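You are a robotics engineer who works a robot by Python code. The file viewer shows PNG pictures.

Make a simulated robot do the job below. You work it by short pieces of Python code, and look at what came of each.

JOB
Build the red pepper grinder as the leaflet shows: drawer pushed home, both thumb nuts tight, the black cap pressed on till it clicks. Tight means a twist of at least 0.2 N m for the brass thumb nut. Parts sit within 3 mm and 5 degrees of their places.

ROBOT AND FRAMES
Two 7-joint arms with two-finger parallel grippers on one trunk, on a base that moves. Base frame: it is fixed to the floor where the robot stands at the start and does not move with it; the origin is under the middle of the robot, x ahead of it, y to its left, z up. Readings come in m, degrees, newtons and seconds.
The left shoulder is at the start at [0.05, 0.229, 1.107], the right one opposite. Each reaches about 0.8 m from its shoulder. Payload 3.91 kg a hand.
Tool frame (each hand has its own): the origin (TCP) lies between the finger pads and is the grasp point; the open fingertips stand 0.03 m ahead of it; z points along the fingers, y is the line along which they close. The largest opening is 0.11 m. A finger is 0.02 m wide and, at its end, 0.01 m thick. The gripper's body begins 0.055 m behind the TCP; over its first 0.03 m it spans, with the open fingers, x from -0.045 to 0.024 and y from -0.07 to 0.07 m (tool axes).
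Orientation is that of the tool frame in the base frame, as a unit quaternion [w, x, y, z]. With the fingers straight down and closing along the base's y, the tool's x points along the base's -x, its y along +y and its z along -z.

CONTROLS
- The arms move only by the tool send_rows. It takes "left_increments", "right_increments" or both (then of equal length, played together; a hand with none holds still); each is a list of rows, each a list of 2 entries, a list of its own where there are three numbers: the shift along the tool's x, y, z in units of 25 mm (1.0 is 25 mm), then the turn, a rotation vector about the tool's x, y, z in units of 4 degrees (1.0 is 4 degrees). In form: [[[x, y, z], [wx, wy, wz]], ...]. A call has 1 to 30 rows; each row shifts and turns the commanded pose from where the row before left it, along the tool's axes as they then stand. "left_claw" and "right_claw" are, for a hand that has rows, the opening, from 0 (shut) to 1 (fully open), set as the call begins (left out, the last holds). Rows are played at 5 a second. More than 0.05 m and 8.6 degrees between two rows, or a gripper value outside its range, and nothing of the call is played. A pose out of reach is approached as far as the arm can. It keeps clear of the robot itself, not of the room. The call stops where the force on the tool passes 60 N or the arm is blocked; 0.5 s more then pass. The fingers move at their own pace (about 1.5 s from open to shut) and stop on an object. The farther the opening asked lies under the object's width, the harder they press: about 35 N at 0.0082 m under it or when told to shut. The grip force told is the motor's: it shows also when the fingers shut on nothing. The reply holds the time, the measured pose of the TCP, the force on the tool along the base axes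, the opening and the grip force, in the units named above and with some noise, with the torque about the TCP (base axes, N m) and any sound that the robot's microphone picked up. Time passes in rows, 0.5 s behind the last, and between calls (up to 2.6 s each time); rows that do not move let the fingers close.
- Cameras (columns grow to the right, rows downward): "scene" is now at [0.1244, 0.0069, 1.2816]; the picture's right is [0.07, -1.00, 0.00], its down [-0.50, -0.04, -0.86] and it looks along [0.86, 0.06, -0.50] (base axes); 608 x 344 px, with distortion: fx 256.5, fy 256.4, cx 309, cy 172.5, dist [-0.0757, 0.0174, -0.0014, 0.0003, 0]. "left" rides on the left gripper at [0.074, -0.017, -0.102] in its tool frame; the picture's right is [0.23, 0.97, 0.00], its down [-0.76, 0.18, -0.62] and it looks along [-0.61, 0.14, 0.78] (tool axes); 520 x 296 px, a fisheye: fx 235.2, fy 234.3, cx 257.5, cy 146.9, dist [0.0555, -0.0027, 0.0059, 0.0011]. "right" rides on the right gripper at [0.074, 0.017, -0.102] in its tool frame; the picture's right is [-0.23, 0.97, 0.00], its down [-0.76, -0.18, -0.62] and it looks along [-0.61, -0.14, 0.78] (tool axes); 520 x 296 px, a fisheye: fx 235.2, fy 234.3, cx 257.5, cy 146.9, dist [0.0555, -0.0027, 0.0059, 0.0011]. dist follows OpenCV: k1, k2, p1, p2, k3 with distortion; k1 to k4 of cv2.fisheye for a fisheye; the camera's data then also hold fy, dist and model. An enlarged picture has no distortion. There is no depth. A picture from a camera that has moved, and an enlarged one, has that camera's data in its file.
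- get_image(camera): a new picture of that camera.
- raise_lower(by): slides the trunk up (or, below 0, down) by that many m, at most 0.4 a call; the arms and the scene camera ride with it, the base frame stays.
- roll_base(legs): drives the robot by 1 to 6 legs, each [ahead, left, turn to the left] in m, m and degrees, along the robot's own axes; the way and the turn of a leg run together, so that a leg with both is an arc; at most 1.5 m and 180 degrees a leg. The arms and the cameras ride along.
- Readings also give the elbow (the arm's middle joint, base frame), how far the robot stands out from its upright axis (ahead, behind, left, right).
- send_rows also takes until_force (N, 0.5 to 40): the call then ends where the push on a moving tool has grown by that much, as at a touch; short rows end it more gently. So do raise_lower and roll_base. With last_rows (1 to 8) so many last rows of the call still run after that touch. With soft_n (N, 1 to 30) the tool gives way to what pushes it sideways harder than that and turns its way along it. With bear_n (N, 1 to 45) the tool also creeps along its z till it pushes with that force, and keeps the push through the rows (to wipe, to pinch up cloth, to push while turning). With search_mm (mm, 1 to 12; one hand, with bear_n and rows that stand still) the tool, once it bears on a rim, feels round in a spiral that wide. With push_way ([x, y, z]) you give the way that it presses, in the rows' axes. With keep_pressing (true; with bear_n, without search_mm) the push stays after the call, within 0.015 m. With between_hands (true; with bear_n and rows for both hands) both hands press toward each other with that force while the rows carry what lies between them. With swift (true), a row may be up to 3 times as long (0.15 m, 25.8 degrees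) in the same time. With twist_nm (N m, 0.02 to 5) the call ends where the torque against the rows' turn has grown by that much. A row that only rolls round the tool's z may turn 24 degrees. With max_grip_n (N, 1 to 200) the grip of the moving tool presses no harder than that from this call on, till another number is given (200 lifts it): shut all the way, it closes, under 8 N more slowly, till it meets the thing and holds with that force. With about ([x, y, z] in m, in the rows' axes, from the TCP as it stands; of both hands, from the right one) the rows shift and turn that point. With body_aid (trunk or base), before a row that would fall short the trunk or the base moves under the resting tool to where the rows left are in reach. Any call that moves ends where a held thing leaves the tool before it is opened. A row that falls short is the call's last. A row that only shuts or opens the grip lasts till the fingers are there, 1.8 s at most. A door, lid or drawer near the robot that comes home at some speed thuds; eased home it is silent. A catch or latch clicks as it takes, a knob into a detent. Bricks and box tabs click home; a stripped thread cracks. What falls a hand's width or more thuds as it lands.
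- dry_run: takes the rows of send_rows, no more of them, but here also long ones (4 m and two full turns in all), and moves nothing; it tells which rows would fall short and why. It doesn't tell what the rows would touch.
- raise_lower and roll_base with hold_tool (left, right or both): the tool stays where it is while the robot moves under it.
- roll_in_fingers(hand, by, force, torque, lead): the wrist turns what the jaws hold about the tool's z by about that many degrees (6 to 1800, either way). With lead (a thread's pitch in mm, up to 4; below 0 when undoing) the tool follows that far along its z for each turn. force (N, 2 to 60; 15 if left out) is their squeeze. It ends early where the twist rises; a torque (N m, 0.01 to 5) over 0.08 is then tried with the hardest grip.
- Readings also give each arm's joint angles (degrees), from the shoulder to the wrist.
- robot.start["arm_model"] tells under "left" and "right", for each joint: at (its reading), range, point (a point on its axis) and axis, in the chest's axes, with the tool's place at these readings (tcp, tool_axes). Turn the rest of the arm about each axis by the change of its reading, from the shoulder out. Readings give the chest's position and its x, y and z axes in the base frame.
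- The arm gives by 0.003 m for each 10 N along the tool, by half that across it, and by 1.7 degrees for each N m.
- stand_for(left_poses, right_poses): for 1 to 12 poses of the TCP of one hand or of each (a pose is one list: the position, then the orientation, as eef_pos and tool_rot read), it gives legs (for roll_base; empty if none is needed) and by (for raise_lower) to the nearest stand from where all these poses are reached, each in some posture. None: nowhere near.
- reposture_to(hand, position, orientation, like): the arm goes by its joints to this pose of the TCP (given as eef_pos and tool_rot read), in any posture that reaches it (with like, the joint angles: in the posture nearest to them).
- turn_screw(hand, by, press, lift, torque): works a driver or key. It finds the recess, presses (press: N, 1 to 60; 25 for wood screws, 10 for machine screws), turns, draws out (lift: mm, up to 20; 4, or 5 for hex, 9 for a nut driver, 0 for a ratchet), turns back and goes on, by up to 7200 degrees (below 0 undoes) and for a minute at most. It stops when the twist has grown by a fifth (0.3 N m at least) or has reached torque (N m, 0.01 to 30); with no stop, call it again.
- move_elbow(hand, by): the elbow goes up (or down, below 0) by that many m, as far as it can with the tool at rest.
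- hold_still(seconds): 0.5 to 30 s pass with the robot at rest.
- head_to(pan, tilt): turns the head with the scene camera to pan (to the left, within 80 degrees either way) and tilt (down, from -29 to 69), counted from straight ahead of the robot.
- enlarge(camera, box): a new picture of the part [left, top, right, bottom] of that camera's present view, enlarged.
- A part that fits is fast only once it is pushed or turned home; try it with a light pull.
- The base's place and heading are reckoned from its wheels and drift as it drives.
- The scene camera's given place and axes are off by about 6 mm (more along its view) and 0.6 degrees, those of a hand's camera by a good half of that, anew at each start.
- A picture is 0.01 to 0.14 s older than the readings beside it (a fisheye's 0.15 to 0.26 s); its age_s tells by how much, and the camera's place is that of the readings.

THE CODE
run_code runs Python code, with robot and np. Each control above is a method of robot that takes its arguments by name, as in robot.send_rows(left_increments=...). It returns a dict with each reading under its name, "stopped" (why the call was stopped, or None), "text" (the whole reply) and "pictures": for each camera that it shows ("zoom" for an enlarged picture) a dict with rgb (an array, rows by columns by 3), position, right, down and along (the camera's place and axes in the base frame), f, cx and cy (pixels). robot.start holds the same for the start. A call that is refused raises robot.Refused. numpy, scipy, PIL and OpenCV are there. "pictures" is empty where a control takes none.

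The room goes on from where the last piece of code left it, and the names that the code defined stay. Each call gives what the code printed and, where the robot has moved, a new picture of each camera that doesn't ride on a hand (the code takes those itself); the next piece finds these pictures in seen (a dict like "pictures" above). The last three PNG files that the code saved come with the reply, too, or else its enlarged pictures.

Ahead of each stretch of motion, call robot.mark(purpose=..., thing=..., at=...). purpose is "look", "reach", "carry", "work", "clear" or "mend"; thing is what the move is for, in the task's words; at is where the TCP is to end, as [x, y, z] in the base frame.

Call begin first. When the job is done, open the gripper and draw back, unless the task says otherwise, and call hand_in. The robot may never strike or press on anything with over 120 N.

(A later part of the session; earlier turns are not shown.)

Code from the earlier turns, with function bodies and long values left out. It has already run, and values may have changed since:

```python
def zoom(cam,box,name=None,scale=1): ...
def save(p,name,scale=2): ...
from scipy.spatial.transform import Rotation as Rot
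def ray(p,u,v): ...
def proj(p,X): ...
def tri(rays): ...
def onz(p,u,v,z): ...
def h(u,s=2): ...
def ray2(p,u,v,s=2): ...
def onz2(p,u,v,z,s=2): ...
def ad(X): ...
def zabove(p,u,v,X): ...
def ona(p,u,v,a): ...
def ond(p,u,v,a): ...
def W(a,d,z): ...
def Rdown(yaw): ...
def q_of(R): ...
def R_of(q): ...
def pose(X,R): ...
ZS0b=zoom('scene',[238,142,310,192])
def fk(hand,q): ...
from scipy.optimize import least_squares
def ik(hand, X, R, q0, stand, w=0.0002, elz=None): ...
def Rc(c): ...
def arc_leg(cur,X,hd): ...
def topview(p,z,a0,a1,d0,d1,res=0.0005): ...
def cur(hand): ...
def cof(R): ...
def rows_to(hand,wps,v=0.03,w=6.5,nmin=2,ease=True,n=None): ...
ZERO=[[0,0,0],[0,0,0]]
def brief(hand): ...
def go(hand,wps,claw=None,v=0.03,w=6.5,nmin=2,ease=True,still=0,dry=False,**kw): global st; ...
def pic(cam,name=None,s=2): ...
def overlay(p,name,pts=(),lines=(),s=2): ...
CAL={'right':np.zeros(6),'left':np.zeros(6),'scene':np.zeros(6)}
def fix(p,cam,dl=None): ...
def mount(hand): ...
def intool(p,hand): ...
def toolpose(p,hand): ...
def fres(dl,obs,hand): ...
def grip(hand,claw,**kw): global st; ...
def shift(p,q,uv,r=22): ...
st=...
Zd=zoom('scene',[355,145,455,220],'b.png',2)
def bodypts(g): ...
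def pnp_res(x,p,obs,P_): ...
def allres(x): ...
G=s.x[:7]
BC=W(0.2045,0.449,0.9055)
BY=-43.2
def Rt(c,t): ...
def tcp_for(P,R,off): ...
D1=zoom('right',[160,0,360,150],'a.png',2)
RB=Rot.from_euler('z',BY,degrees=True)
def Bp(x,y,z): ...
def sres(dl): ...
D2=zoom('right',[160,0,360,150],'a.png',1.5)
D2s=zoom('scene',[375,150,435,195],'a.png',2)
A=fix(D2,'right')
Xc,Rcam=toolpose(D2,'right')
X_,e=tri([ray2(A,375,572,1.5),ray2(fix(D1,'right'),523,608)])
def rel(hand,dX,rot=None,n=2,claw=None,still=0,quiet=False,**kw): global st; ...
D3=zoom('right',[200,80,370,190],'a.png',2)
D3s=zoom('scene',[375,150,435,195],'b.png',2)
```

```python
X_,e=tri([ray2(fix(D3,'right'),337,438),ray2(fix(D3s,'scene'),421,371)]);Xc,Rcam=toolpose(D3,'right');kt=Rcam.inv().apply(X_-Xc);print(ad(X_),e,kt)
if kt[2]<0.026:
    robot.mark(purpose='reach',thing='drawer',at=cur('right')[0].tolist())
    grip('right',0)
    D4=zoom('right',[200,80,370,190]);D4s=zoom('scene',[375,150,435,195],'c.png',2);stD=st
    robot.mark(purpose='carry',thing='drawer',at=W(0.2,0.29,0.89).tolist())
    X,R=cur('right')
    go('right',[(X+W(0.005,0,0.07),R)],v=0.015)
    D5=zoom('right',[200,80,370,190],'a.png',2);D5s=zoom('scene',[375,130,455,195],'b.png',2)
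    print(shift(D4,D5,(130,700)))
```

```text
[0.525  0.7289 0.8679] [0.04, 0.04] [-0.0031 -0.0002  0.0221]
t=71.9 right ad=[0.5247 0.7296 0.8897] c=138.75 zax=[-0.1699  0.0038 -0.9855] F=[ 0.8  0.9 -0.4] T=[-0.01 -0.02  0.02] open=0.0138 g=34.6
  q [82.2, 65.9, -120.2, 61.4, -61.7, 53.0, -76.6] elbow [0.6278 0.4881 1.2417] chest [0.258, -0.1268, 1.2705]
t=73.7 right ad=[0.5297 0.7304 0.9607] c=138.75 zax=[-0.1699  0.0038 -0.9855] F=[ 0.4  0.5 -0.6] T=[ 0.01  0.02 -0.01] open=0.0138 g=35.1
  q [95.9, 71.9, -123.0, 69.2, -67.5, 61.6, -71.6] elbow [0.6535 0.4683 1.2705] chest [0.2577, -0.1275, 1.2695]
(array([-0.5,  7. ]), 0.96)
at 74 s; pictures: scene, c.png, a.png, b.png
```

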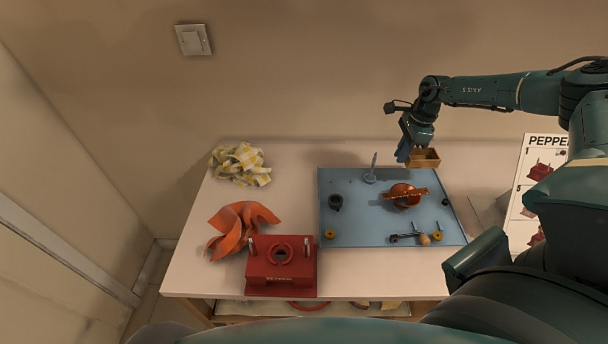

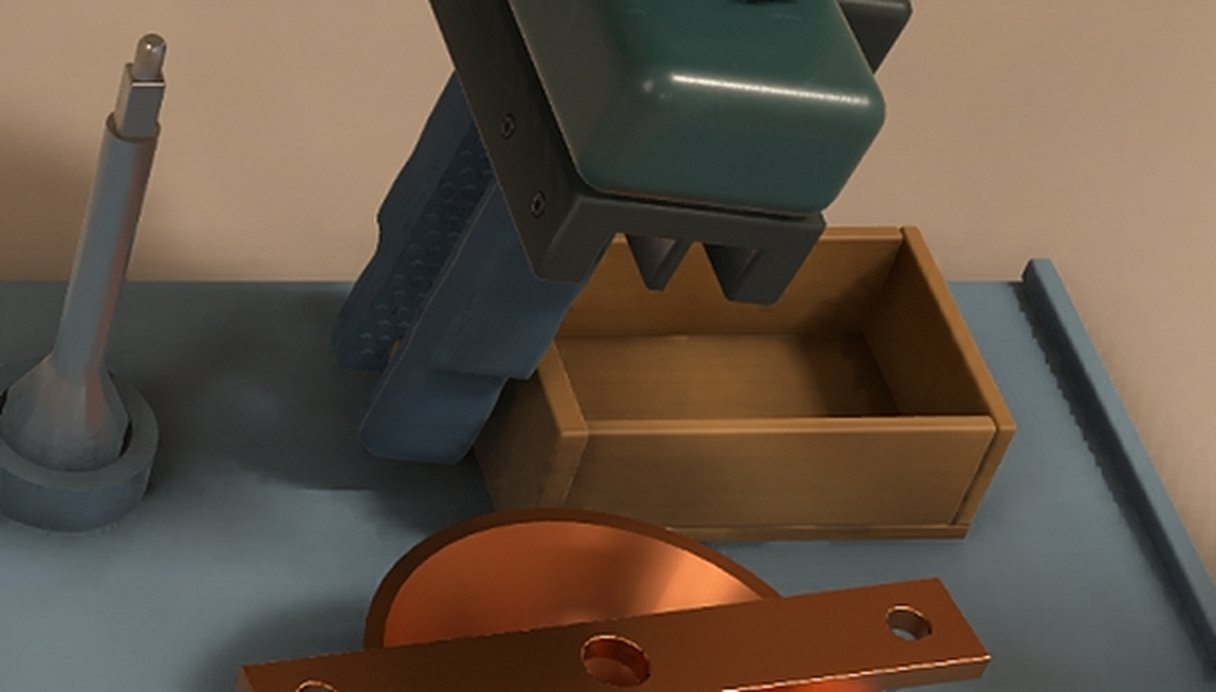

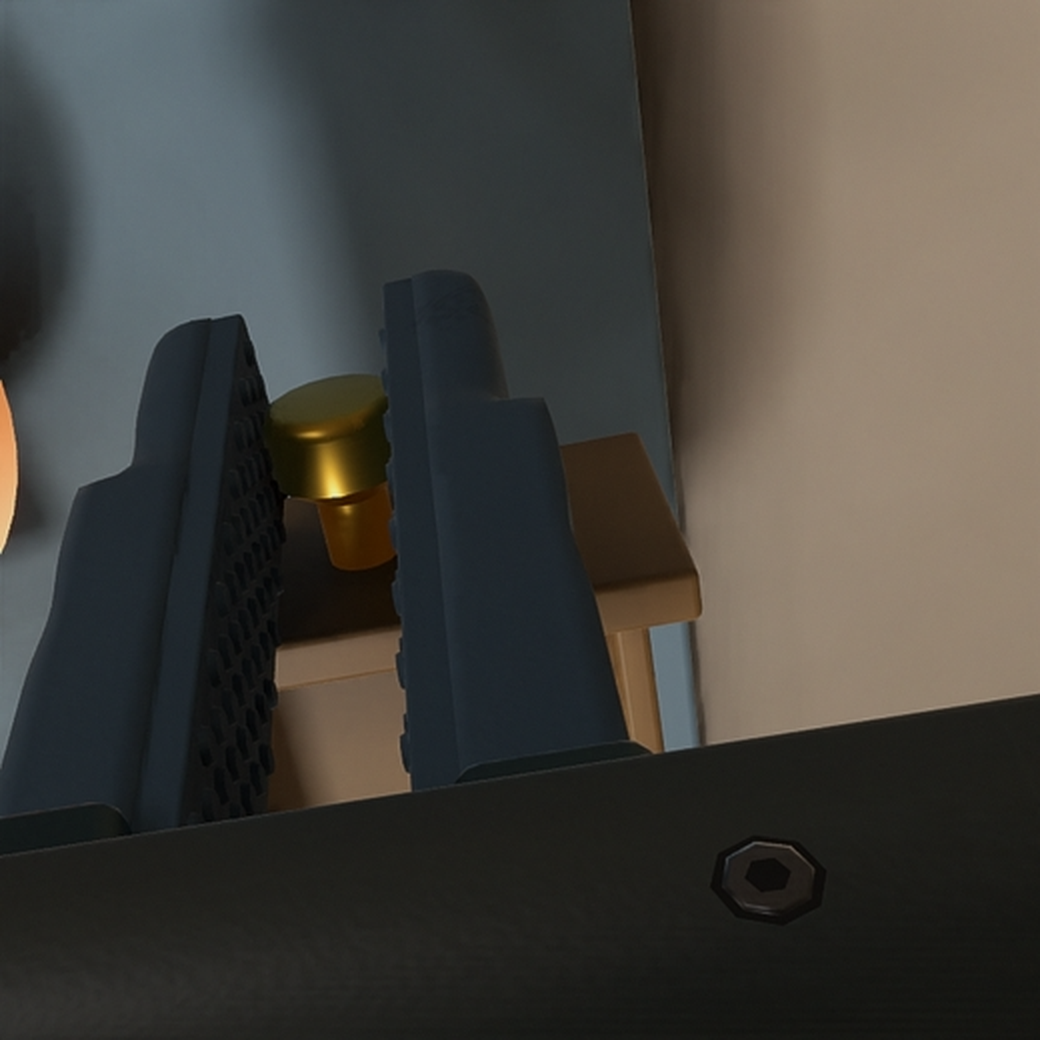

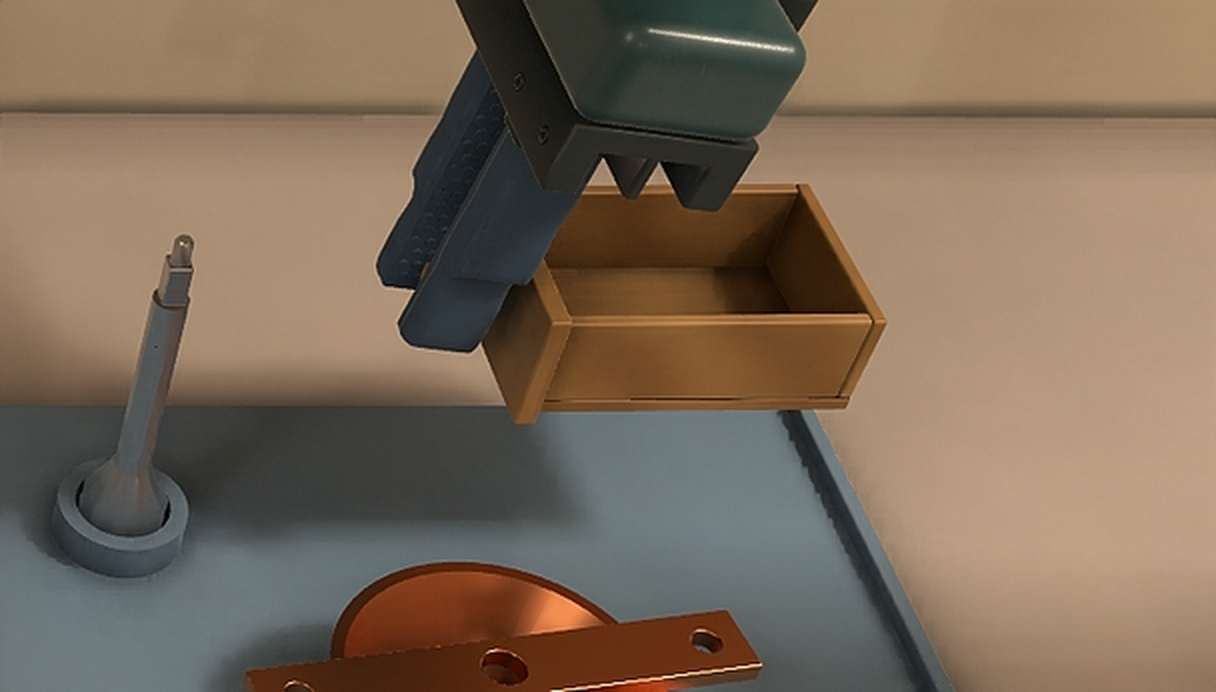

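```python
def drpts(g):
    L,w,h_,wp,hp,tp=g
    d={}
    for s_,n in ((-1,'n'),(1,'f')):
        d[n+'TB']=(-L,s_*w,h_);d[n+'BB']=(-L,s_*w,0);d[n+'PTF']=(tp,s_*wp,hp);d[n+'PTB']=(0,s_*wp,hp);d[n+'PBF']=(tp,s_*wp,0);d[n+'PBB']=(0,s_*wp,0)
    return {k:(v[0],-v[1],v[2]) for k,v in d.items()}
def fitmodel(ptsf,g0,sets,x0s,R0s,fixg=False):
    ng=len(g0)
    def res(x):
        P=ptsf(g0 if fixg else x[:ng]);r=[]
        for i,views in enumerate(sets):
            y=x[ng+6*i:ng+6*i+6];R_=Rot.from_rotvec(y[3:])*R0s[i]
            for p,cam,o in views:
                X=R_.apply([P[k] for k in o])+y[:3];r+=list(((np.atleast_2d(proj(fix(p,cam),X))+.5)*2-.5-np.array(list(o.values()))).ravel())
        return np.array(r)
    s=least_squares(res,np.r_[g0,np.concatenate([np.r_[x,0,0,0] for x in x0s])],x_scale=.001)
    print('g',s.x[:ng],'rms',s.fun.std().round(2),'max',np.abs(s.fun).max().round(1))
    return s.x[:ng],[(s.x[ng+6*i:ng+6*i+3],Rot.from_rotvec(s.x[ng+6*i+3:ng+6*i+6])*R0s[i]) for i in range(len(sets))]
Rz=lambda a:Rot.from_euler('z',a,degrees=True)
def show(X,R,n=''): print(n,ad(X),'yaw %.2f'%cof(R),'up',ad(R.as_matrix()[:,2]))
sets=[[(D5s,'scene',dict(nTB=(886,323),fTB=(807,184),nBB=(848,408),nPTF=(553,323),nPBF=(514,423),nPBB=(535,423))),(D5,'right',dict(fPTF=(698,572),fPTB=(702,617),fPBF=(637,433)))],
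[(Zd,'scene',dict(fPTF=(523,164),fPTB=(538,164),nPTF=(577,306),nPTB=(592,305),fTB=(789,180),nTB=(847,300),nBB=(817,366))),(D1,'right',dict(nPTF=(359,746),nPTB=(367,772),nPBF=(388,685),fPBF=(703,619)))],
[(ZS0b,'scene',dict(fPTF=(470,222),fPTB=(486,214),nPTF=(645,309),nPTB=(662,301),fTB=(759,132),nTB=(908,198)))]]
GD,ps=fitmodel(drpts,[.085,.0285,.034,.033,.038,.005],sets,[W(.55,.73,.92),W(.545,.73,.847),W(.53,.72,.847)],[Rz(138.6)]*3)
for p in ps: show(*p)
Xc,Rcam=toolpose(D5,'right');Dt=Rcam.inv().apply(ps[0][0]-Xc);DR=Rcam.inv()*ps[0][1];print(Dt,DR.as_matrix())
```

```text
g [0.0874 0.0287 0.0311 0.0335 0.0357 0.0054] rms 1.22 max 2.8
 [0.5501 0.7304 0.916 ] yaw 139.79 up [0.0148 0.0111 0.9998]
 [0.545  0.7293 0.8487] yaw 139.11 up [ 0.012  -0.0142  0.9998]
 [0.528  0.7297 0.8468] yaw 141.71 up [ 0.0154 -0.0057  0.9999]
[-0.0285 -0.0001  0.0401] [[ 0.9875 -0.0188  0.1563]
 [-0.0214 -0.9997  0.0148]
 [ 0.1559 -0.018  -0.9876]]
at 74 s; pictures: none, as the robot has not moved
```

```python
Rdr=Rz(BY-90)*Rot.from_euler('y',-0.4,degrees=True)
Rins=Rt(226.3,9.6)
Tin=tcp_for(Bp(0,-0.145,-0.0567+0.006),Rins,Dt);print(ad(Tin));show(Tin,Rins*DR)
wps=[(W(0.50,0.62,1.005),Rt(150,10)),(W(0.33,0.46,1.04),Rt(190,10)),(W(0.225,0.325,1.03),Rt(220,10)),(Tin+W(0,-0.004,0.07),Rins),(Tin,Rins)]
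go('right',wps,dry=True)
robot.mark(purpose='carry',thing='drawer',at=Tin.tolist())
go('right',wps)
E1=zoom('right',[130,40,400,200],'a.png',2);E1s=zoom('scene',[225,225,345,344],'b.png',2)
E1l=zoom('left',[110,0,230,50],'c.png',2)
```

```text
[0.199  0.2827 0.8991]
 [0.199  0.2827 0.8991] yaw 227.53 up [-0.0144  0.0112  0.9998]
25 every row is in reach
t=79.0 right ad=[0.1976 0.283  0.8988] c=225.83 zax=[-0.0098 -0.1721 -0.985 ] F=[-0.8 -0.   0. ] T=[-0.04 -0.01  0.  ] open=0.0138 g=35.2
  q [82.8, 16.0, -123.9, 123.4, -111.5, 57.1, -35.6] elbow [0.3697 0.5221 1.2202] chest [0.2579, -0.1266, 1.2711]
at 79 s; pictures: scene, a.png, b.png, c.png
```

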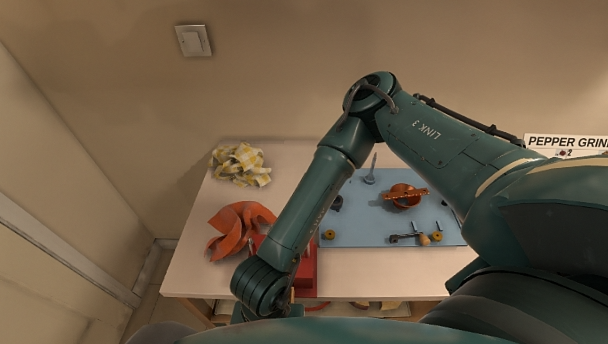

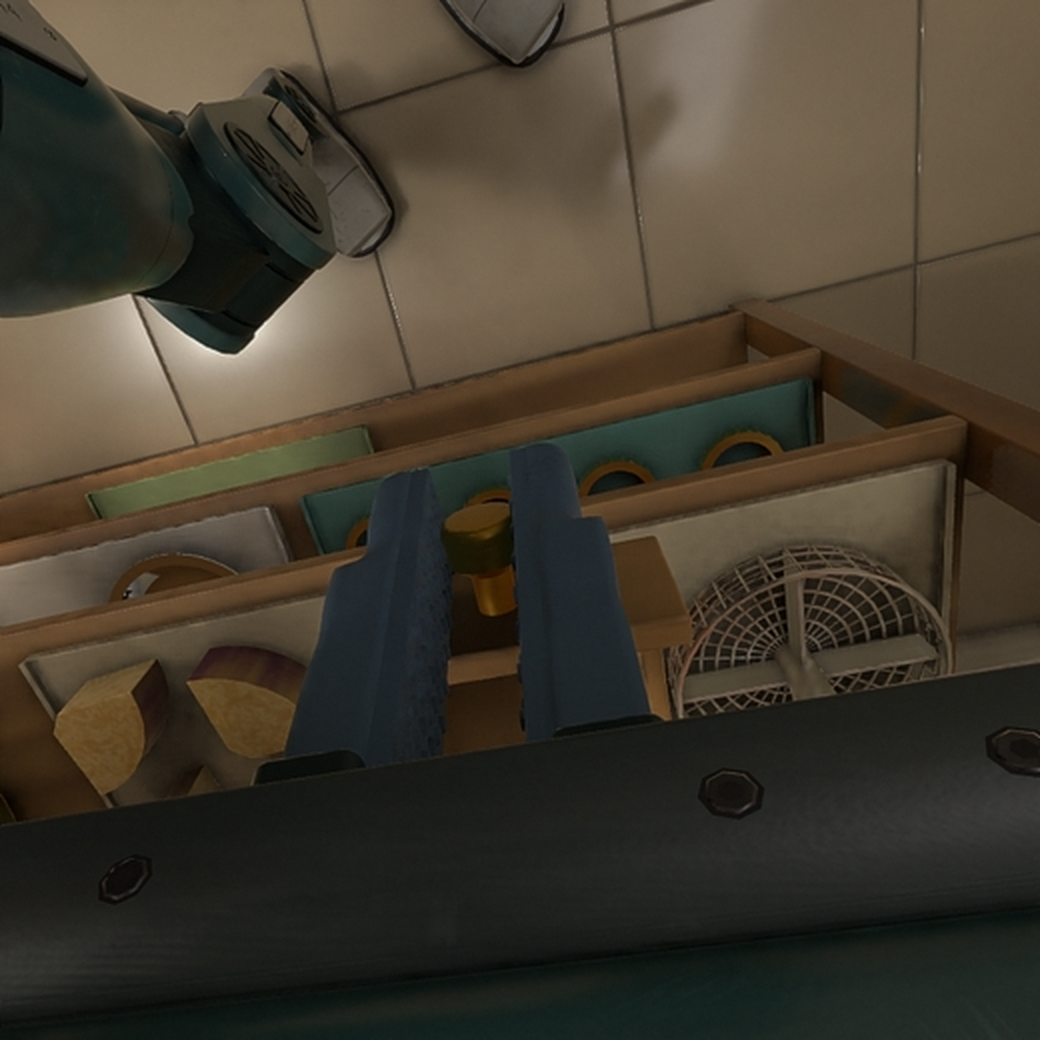

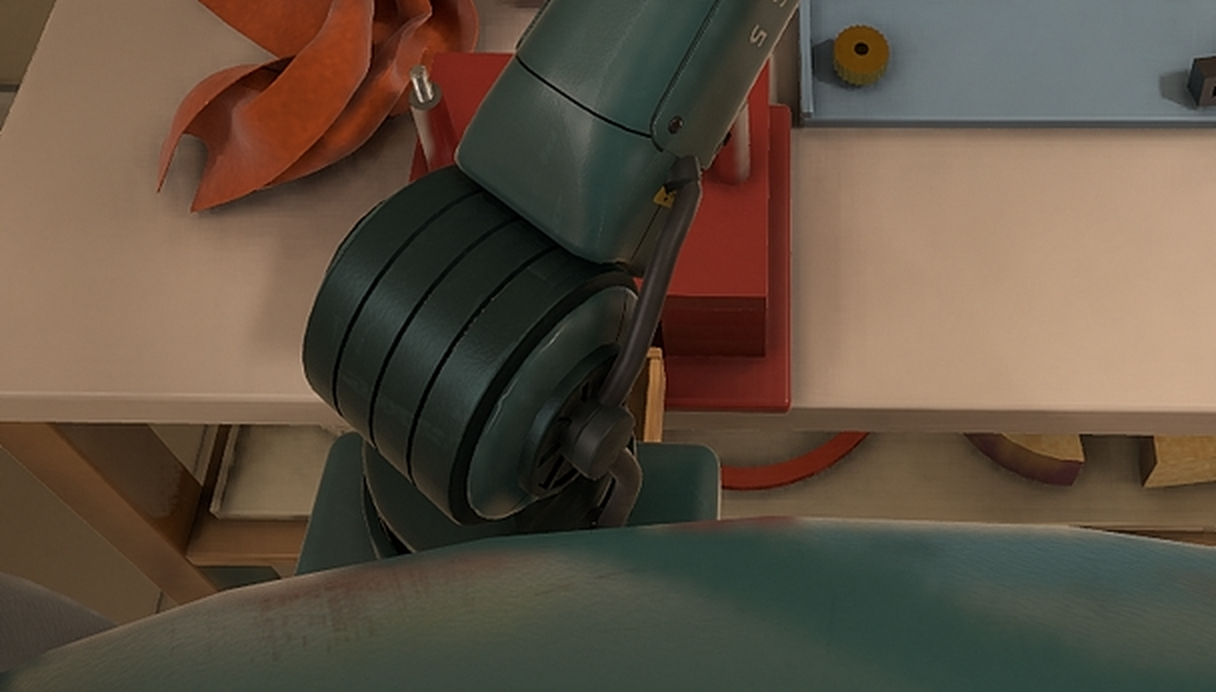

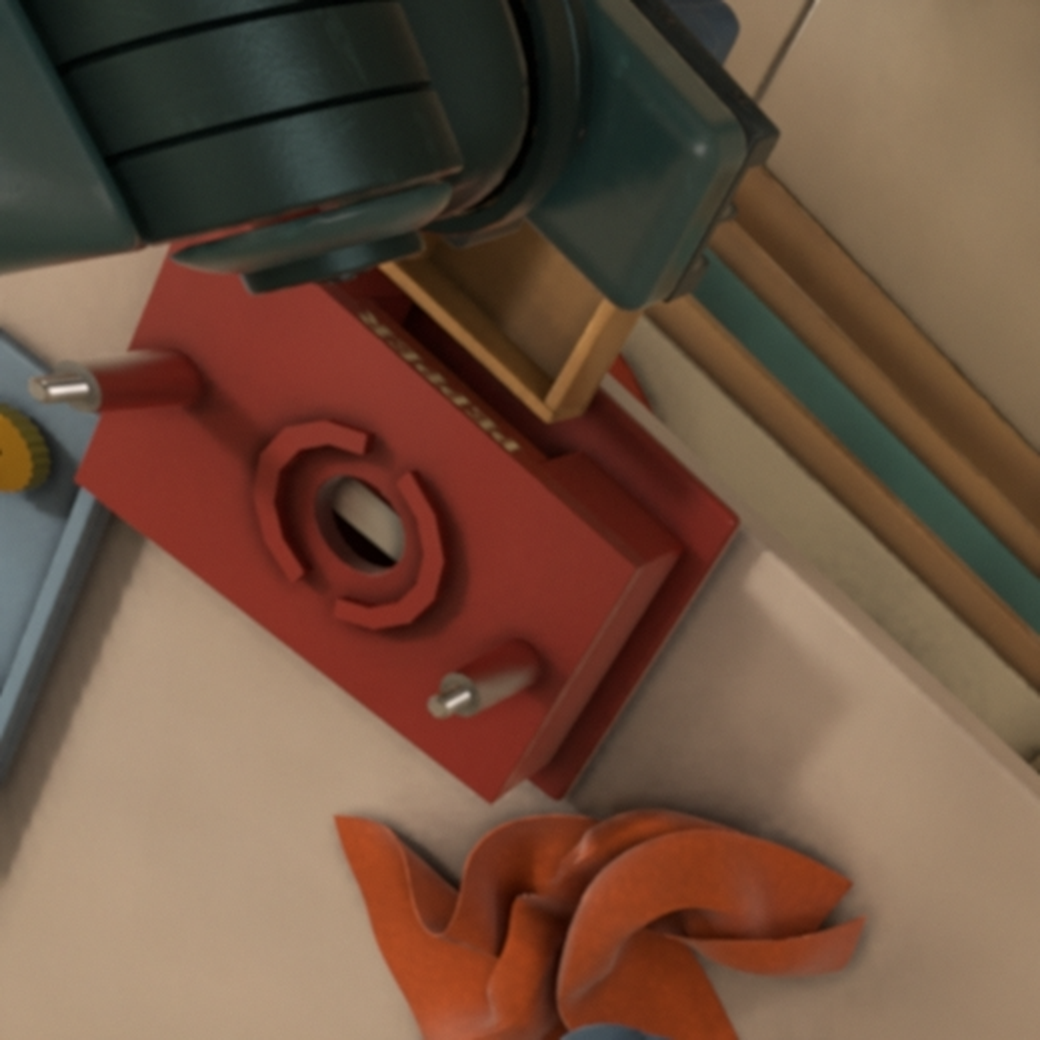

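```python
def tob(X): return RB.inv().apply(np.array(X)-BC)
def reg(p,cam,obs,sp=0.002,sr=0.004,ret=False):
    P=bodypts(G);X=np.array([Bp(*P[k]) for k in obs]);U=np.array(list(obs.values()))
    def res(dl): return np.r_[((np.atleast_2d(proj(fix(p,cam,CAL[cam]+dl),X))+.5)*2-.5-U).ravel(),dl[:3]/sp,dl[3:]/sr]
    s=least_squares(res,np.zeros(6),x_scale=.001);print('reg',cam,s.x,np.abs(s.fun[:-6]).max().round(1))
    if ret: return CAL[cam]+s.x
    return fix(p,cam,CAL[cam]+s.x)
CAL['left']=reg(E1l,'left',dict(FL=(637,568),BL=(492,803),BR=(75,481),SL=(436,707),SR=(38,389)),0.004,0.007,ret=True)
Lr=fix(E1l,'left');Sr=reg(E1s,'scene',dict(FR=(766,297),FRb=(764,356),SL=(419,71)))
for z in (-0.023,-0.020,-0.017):
    print(z,tob(onz2(Lr,551,424,BC[2]+z)),tob(onz2(Sr,663,348,BC[2]+z)),tob(onz2(Sr,662,440,BC[2]+z)),tob(onz2(Lr,382,269,BC[2]+z)))
Xc,Rcam=toolpose(E1,'right');P=drpts(GD)
print([tob(Xc+Rcam.apply(Dt+DR.apply(P[k]))) for k in ('nTB','fTB','nPBB')])
print(shift(zoom('right',[200,80,370,190]),D5,(690,590)))
E2s=zoom('scene',[270,265,330,310],'a.png',2)
```

```text
reg left [ 0.0012  0.003  -0.0068  0.0091 -0.0043  0.0094] 1.1
reg scene [-0.0004 -0.0018 -0.0034 -0.0005  0.0015 -0.0004] 1.2
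-0.023 [-0.0261 -0.0593 -0.023 ] [ 0.0318 -0.0603 -0.023 ] [ 0.0335 -0.0926 -0.023 ] [ 0.0305 -0.0596 -0.023 ]
-0.02 [-0.0268 -0.0602 -0.02  ] [ 0.032  -0.0615 -0.02  ] [ 0.0337 -0.0936 -0.02  ] [ 0.0296 -0.0605 -0.02  ]
-0.017 [-0.0275 -0.0611 -0.017 ] [ 0.0322 -0.0626 -0.017 ] [ 0.034  -0.0946 -0.017 ] [ 0.0286 -0.0614 -0.017 ]
[array([ 0.0265, -0.057 , -0.0199]), array([-0.0309, -0.0573, -0.0207]), array([ 0.0323, -0.1447, -0.0497])]
(array([-40.5,  14.5]), 0.22)
at 79 s; pictures: a.png
```

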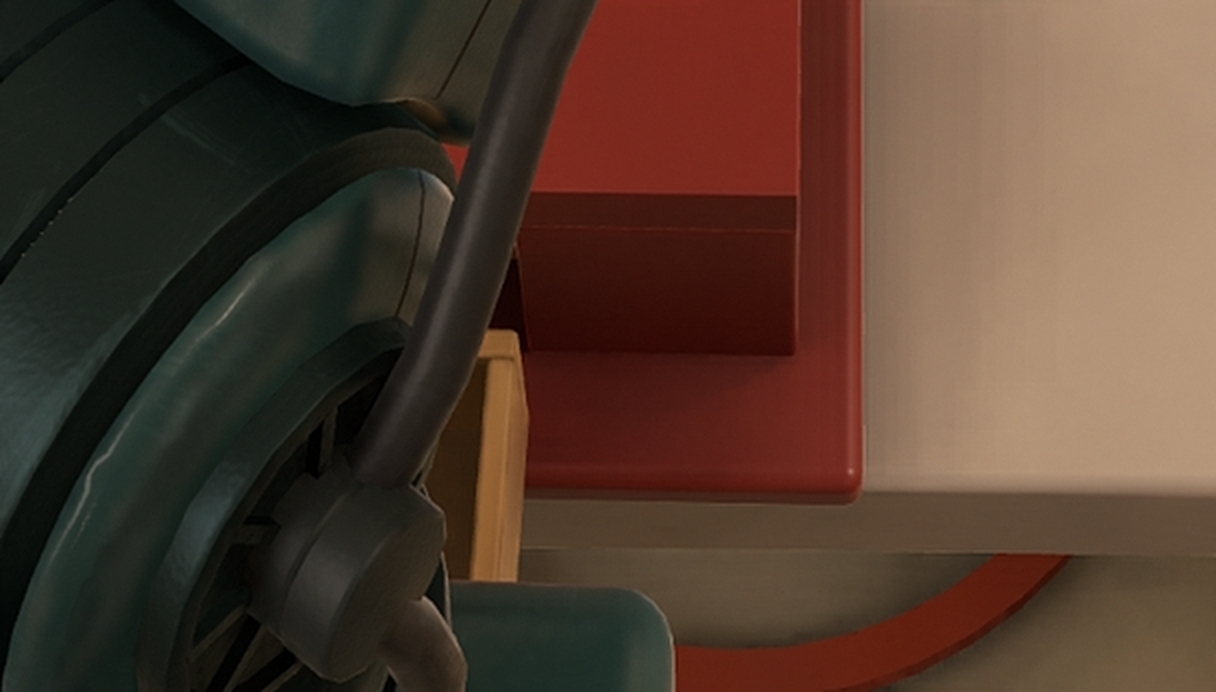

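```python
Sr=reg(E2s,'scene',dict(FR=(800,195),FRb=(794,354),OBR=(528,350)))
for z in (-0.026,-0.023,-0.020):
    print(z,tob(onz2(Sr,517,330,BC[2]+z)),tob(onz2(Sr,503,578,BC[2]+z)),tob(onz2(Sr,529,412,BC[2]+z-0.031)),tob(onz2(Sr,518,578,BC[2]+z-0.031)),tob(onz2(Lr,551,424,BC[2]+z)))
X_,e=tri([ray2(Sr,512,330),ray2(Lr,382,269)]);print(tob(X_),e)
```

```text
reg scene [-0.0019  0.0006 -0.0011  0.0016  0.0037  0.0002] 2.2
-0.026 [ 0.0306 -0.059  -0.026 ] [ 0.0309 -0.0917 -0.026 ] [ 0.031  -0.0589 -0.057 ] [ 0.0308 -0.0818 -0.057 ] [-0.0255 -0.0584 -0.026 ]
-0.023 [ 0.0309 -0.0601 -0.023 ] [ 0.0311 -0.0927 -0.023 ] [ 0.0312 -0.06   -0.054 ] [ 0.031  -0.0827 -0.054 ] [-0.0261 -0.0593 -0.023 ]
-0.02 [ 0.0311 -0.0613 -0.02  ] [ 0.0313 -0.0937 -0.02  ] [ 0.0314 -0.0611 -0.051 ] [ 0.0312 -0.0837 -0.051 ] [-0.0268 -0.0602 -0.02  ]
[ 0.0302 -0.0601 -0.0224] [0.25, 0.25]
at 79 s; pictures: none, as the robot has not moved
```

```python
def Bv(x,y,z): return RB.apply([x,y,z])
robot.mark(purpose='work',thing='drawer',at=(cur('right')[0]+Bv(-0.002,0.097,-0.0035)).tolist())
rel('right',Bv(-0.0022,0.006,-0.0033),n=3)
E2s=zoom('scene',[270,265,330,310],'a.png',2);E2l=zoom('left',[125,0,205,50],'b.png',2)
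```

```text
t=79.9 right ad=[0.1948 0.2884 0.8957] c=225.82 zax=[-0.0072 -0.1712 -0.9852] F=[ 0.4 -0.2  0.2] T=[-0.04  0.03  0.02] open=0.0138 g=34.6
  q [82.6, 16.3, -124.0, 122.2, -110.9, 56.6, -37.1] elbow [0.3694 0.5286 1.2201] chest [0.258, -0.1266, 1.2711]
at 80 s; pictures: scene, a.png, b.png
```

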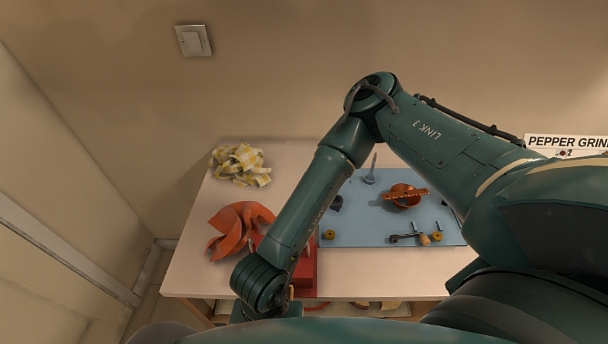

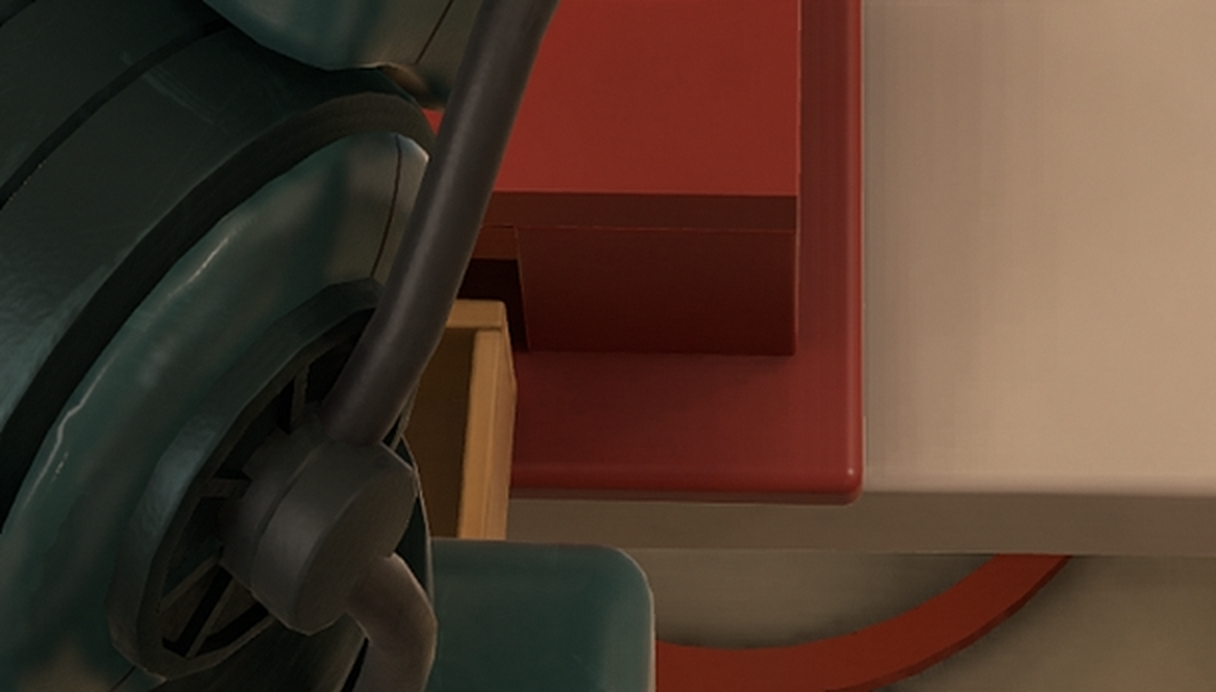

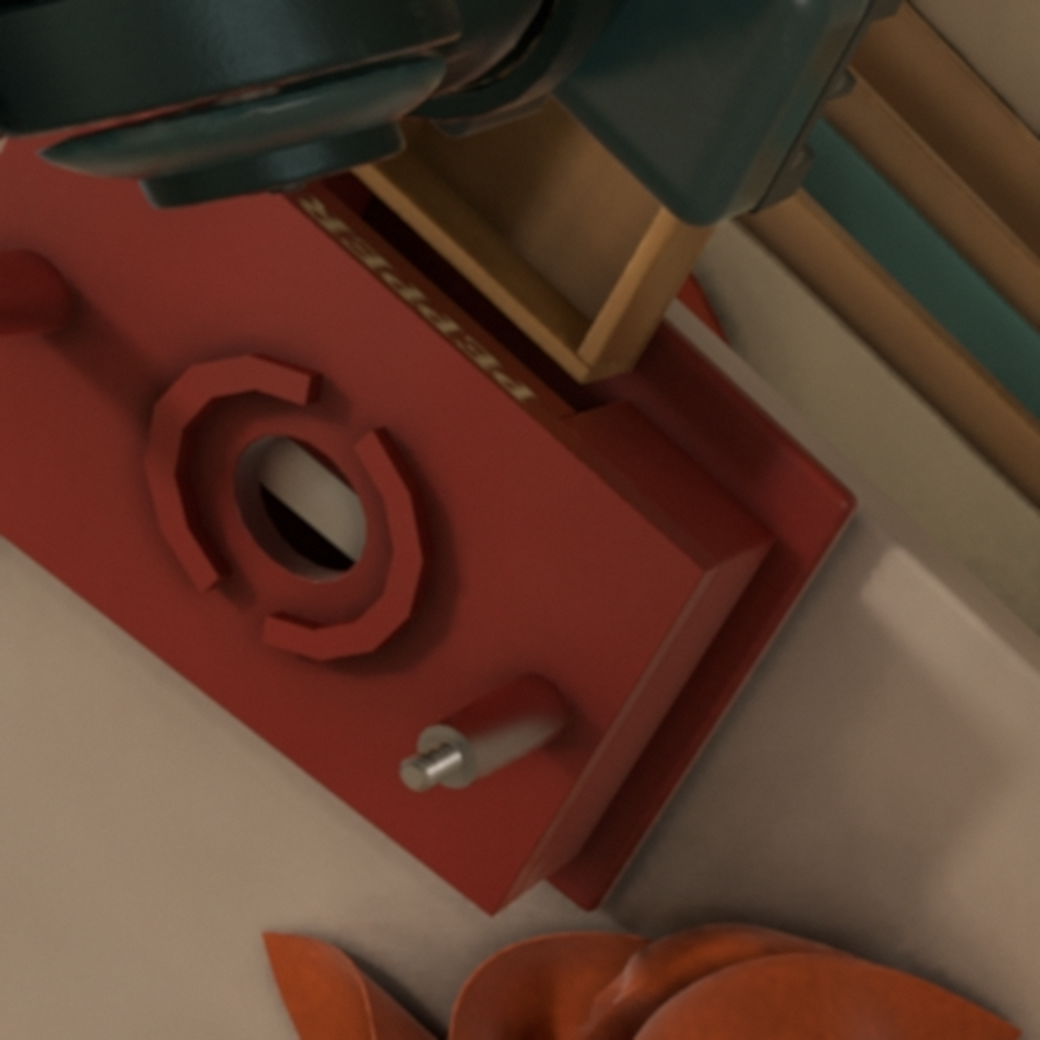

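```python
Sr=reg(E2s,'scene',dict(FR=(800,195),FRb=(794,354),OBR=(528,350),OTR=(519,260)));Lr=reg(E2l,'left',dict(FL=(704,572),BL=(492,917),SL=(414,776)))
for z in (-0.026,): print(z,tob(onz2(Sr,505,301,BC[2]+z)),tob(onz2(Lr,583,383,BC[2]+z)))
Xstart=cur('right')[0]
rel('right',Bv(-0.0002,0.02,-0.0005),n=8,until_force=5)
```

```text
reg scene [-0.0021  0.0007 -0.0021  0.0024  0.0032 -0.0016] 2.3
reg left [-0.0007  0.0002 -0.0008 -0.      0.0013  0.0014] 0.7
-0.026 [ 0.0285 -0.0551 -0.026 ] [-0.028  -0.0555 -0.026 ]
t=82.0 right ad=[0.1959 0.3079 0.8962] c=226.08 zax=[-0.0078 -0.1642 -0.9864] F=[ 1.8 -1.  -0.7] T=[-0.04 -0.02 -0.13] open=0.0138 g=35.1
  q [83.9, 18.6, -124.2, 121.1, -108.7, 55.8, -41.5] elbow [0.3812 0.5287 1.2272] chest [0.258, -0.1267, 1.2711]
at 82 s; pictures: scene
```

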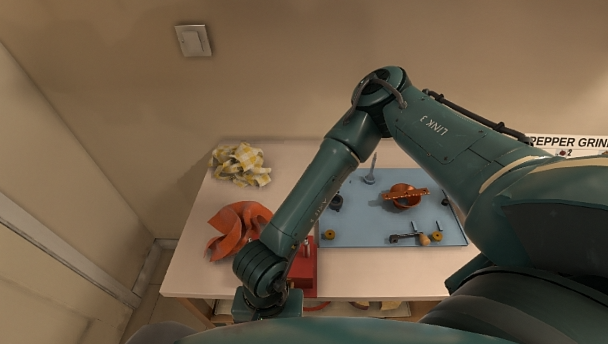

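```python
rel('right',Bv(0.0005,0.082,-0.0008),n=20,until_force=10)
print('travel',RB.inv().apply(cur('right')[0]-Xstart))
E3=zoom('right',[170,60,400,200],'a.png',2);E3l=zoom('left',[125,0,205,50],'b.png',1.5)
```

```text
t=86.6 right ad=[0.1997 0.3787 0.895 ] c=226.58 zax=[-0.0024 -0.173  -0.9849] F=[ 2.1 -2.3 -0.7] T=[-0.07  0.03 -0.06] open=0.0138 g=34.8
  q [87.6, 25.7, -125.5, 114.4, -99.0, 53.0, -59.9] elbow [0.4214 0.5371 1.2468] chest [0.257, -0.128, 1.2687]
   ["stopped in row 20 (right hand): the force on the tool changed by as much as was asked; the commanded pose now lies on the row's line, as far along as the tool got"]
travel [ 0.0021  0.0904 -0.0007]
at 87 s; pictures: scene, a.png, b.png
```

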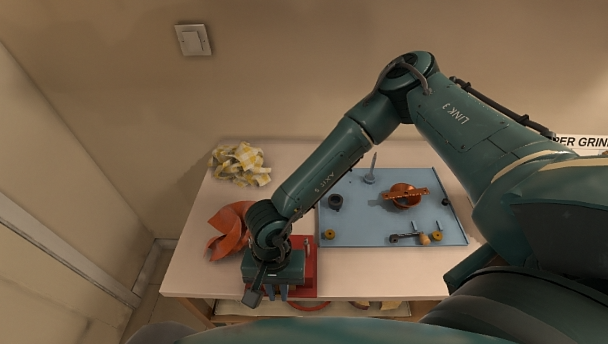

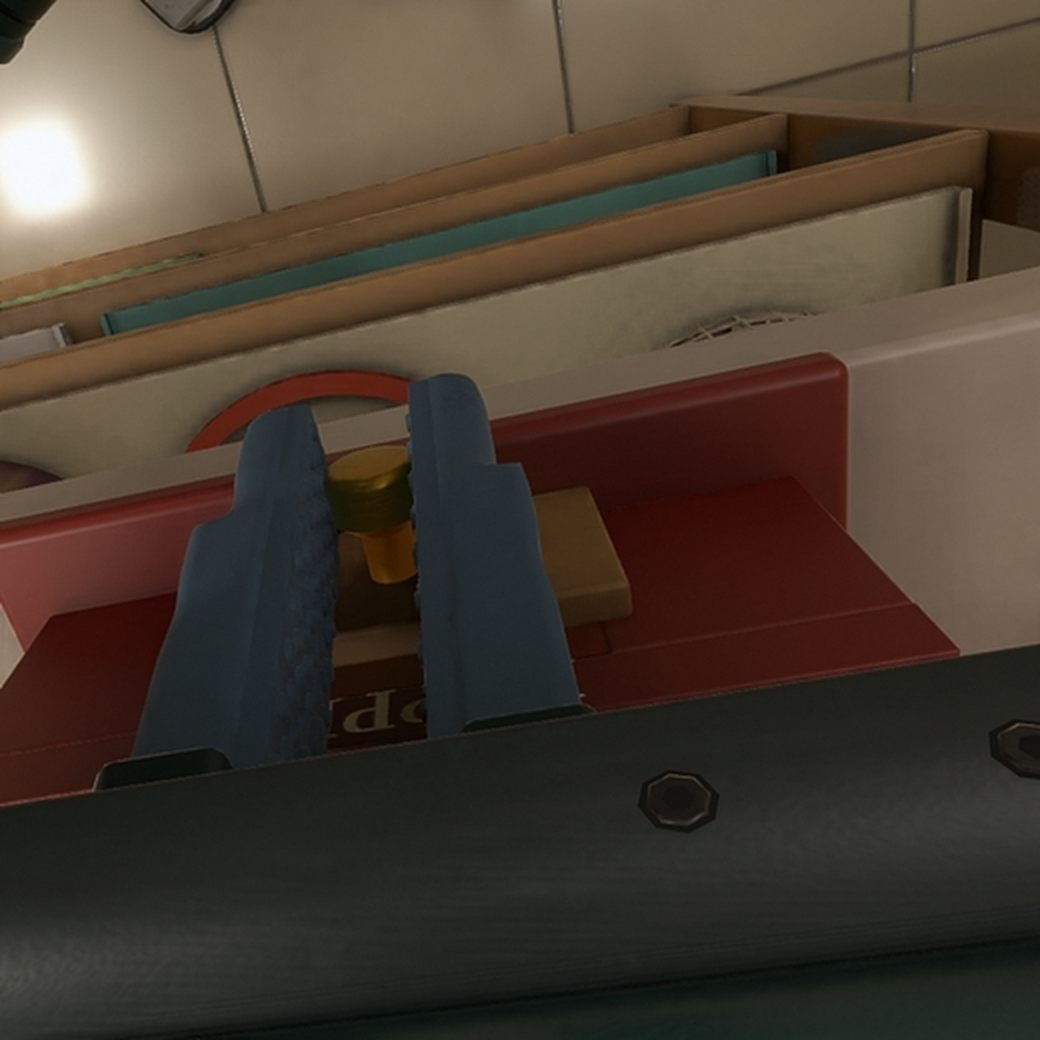

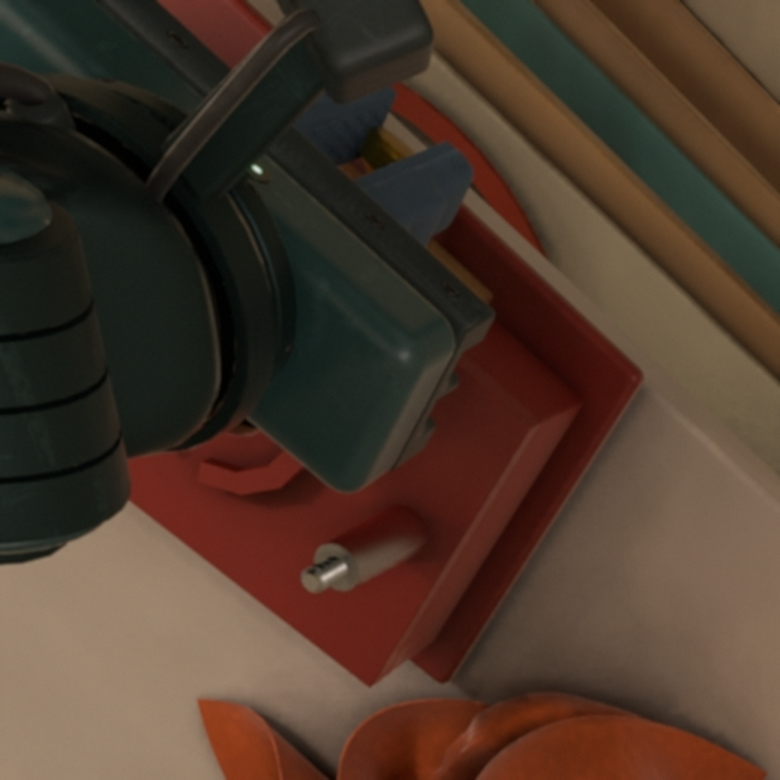

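```python
Hr=reg(E3,'right',dict(FL=(960,655),FLb=(793,476),FRb=(50,617)))
print(tob(onz2(Hr,586,486,BC[2]-0.056)),tob(onz2(Hr,628,581,BC[2]-0.056+.0357)),tob(onz2(Hr,633,613,BC[2]-0.056+.0357)))
E3=zoom('right',[275,110,335,165],'a.png',2)
Sh=zoom('scene',[355,145,395,190],'b.png',2)
```

```text
reg right [-0.0024 -0.002  -0.0005 -0.0092  0.0007 -0.0004] 2.7
[-0.0347 -0.0563 -0.056 ] [-0.0352 -0.0563 -0.0203] [-0.0354 -0.0509 -0.0203]
at 87 s; pictures: a.png, b.png
```

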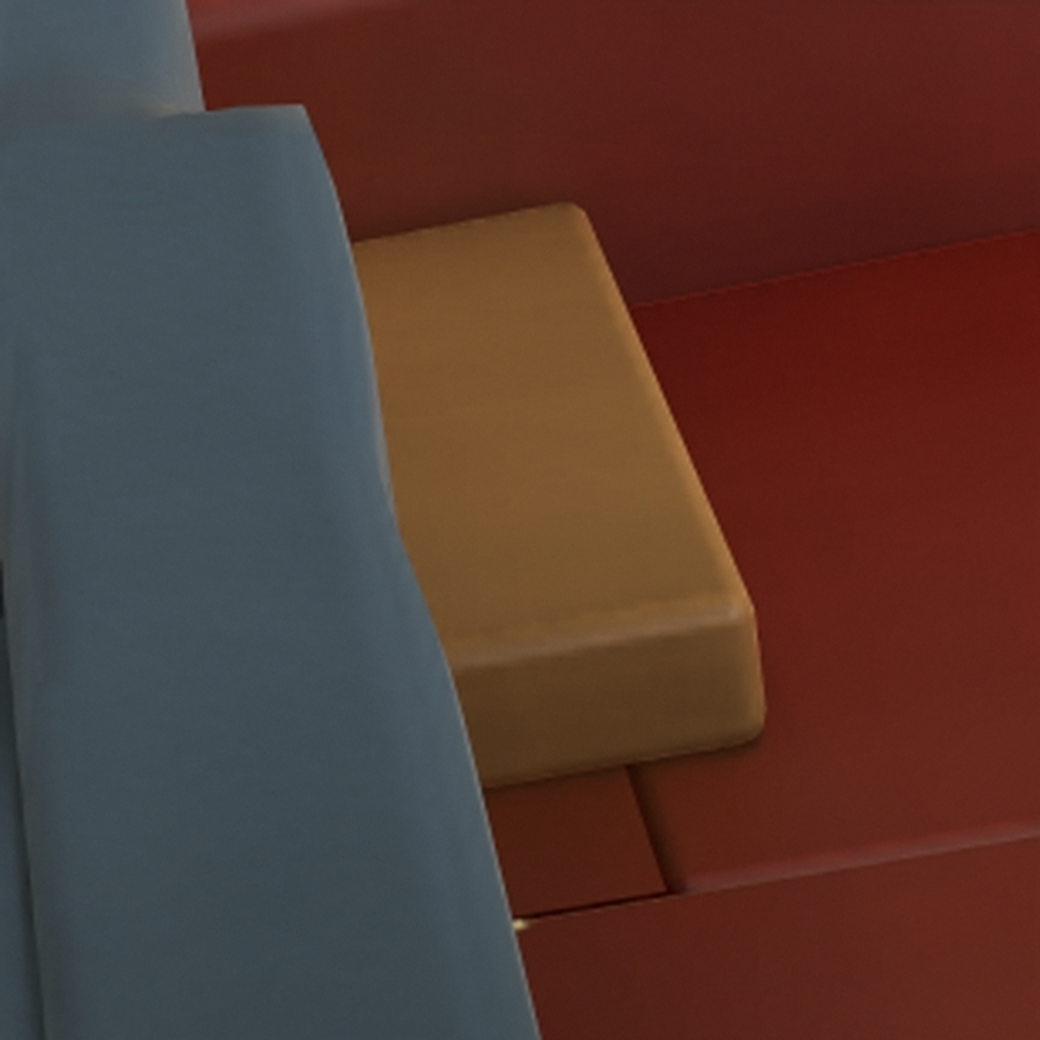

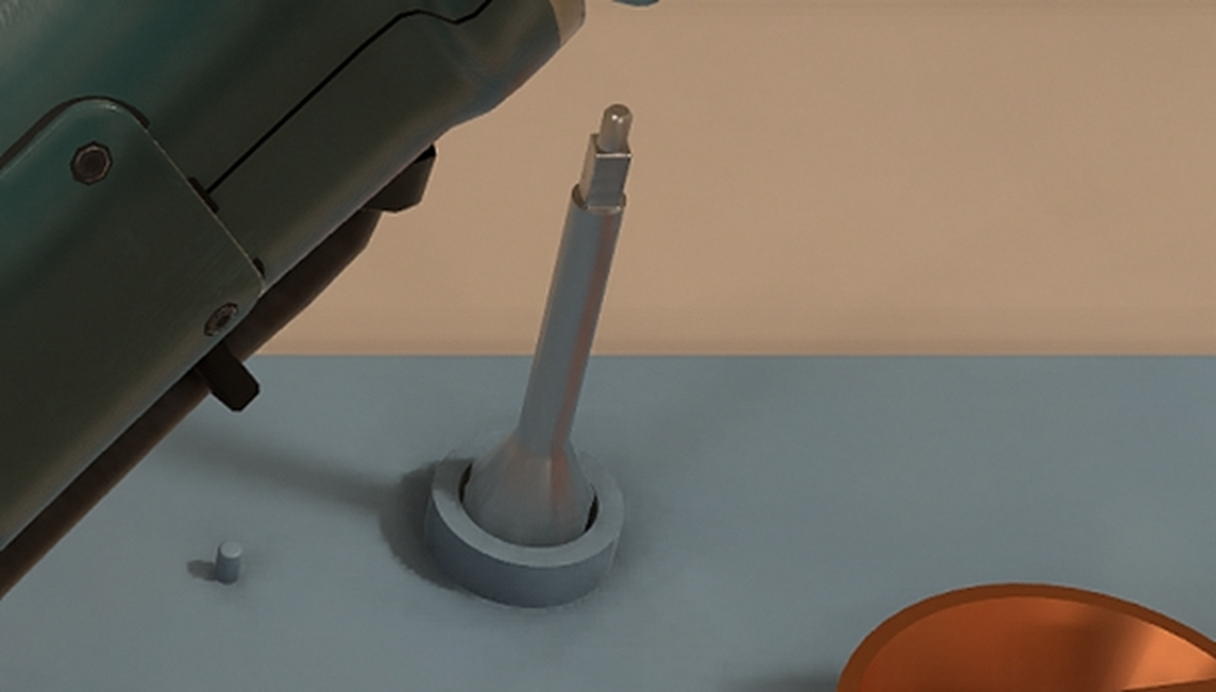

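```python
X,R=cur('right')
robot.mark(purpose='clear',thing='drawer',at=(X+W(0,-0.02,0.12)).tolist())
grip('right',0.36)
SH=W(0.4533,0.7235,0.925)
robot.mark(purpose='reach',thing='shaft',at=SH.tolist())
go('right',[(X+W(0,-0.015,0.04),R),(W(0.23,0.39,1.03),Rt(210,6)),(W(0.40,0.66,1.04),Rc(148)),(SH+[0,0,0.085],Rc(136.8))])
H1=zoom('right',[200,10,340,150],'a.png',2);H1s=zoom('scene',[345,125,405,190],'b.png',2)
B4s=zoom('scene',[235,215,335,305],'c.png',2)
```

```text
t=87.3 right ad=[0.1974 0.3812 0.8947] c=225.95 zax=[-0.0035 -0.1642 -0.9864] F=[-0.3 -0.8  0.2] T=[-0.    0.04 -0.01] open=0.0401 g=0.0
  q [87.7, 25.5, -125.5, 114.5, -99.6, 53.2, -58.7] elbow [0.417  0.5344 1.2456] chest [0.2571, -0.1276, 1.2687]
t=92.0 right ad=[0.454  0.7249 1.0086] c=136.93 zax=[-0.0089  0.001  -1.    ] F=[-0.6 -0.  -0.5] T=[-0.02  0.01 -0.03] open=0.0401 g=0.0
  q [103.8, 64.4, -123.1, 77.8, -78.9, 70.9, -49.7] elbow [0.6214 0.4885 1.2925] chest [0.257, -0.1274, 1.2683]
at 92 s; pictures: scene, a.png, b.png, c.png
```

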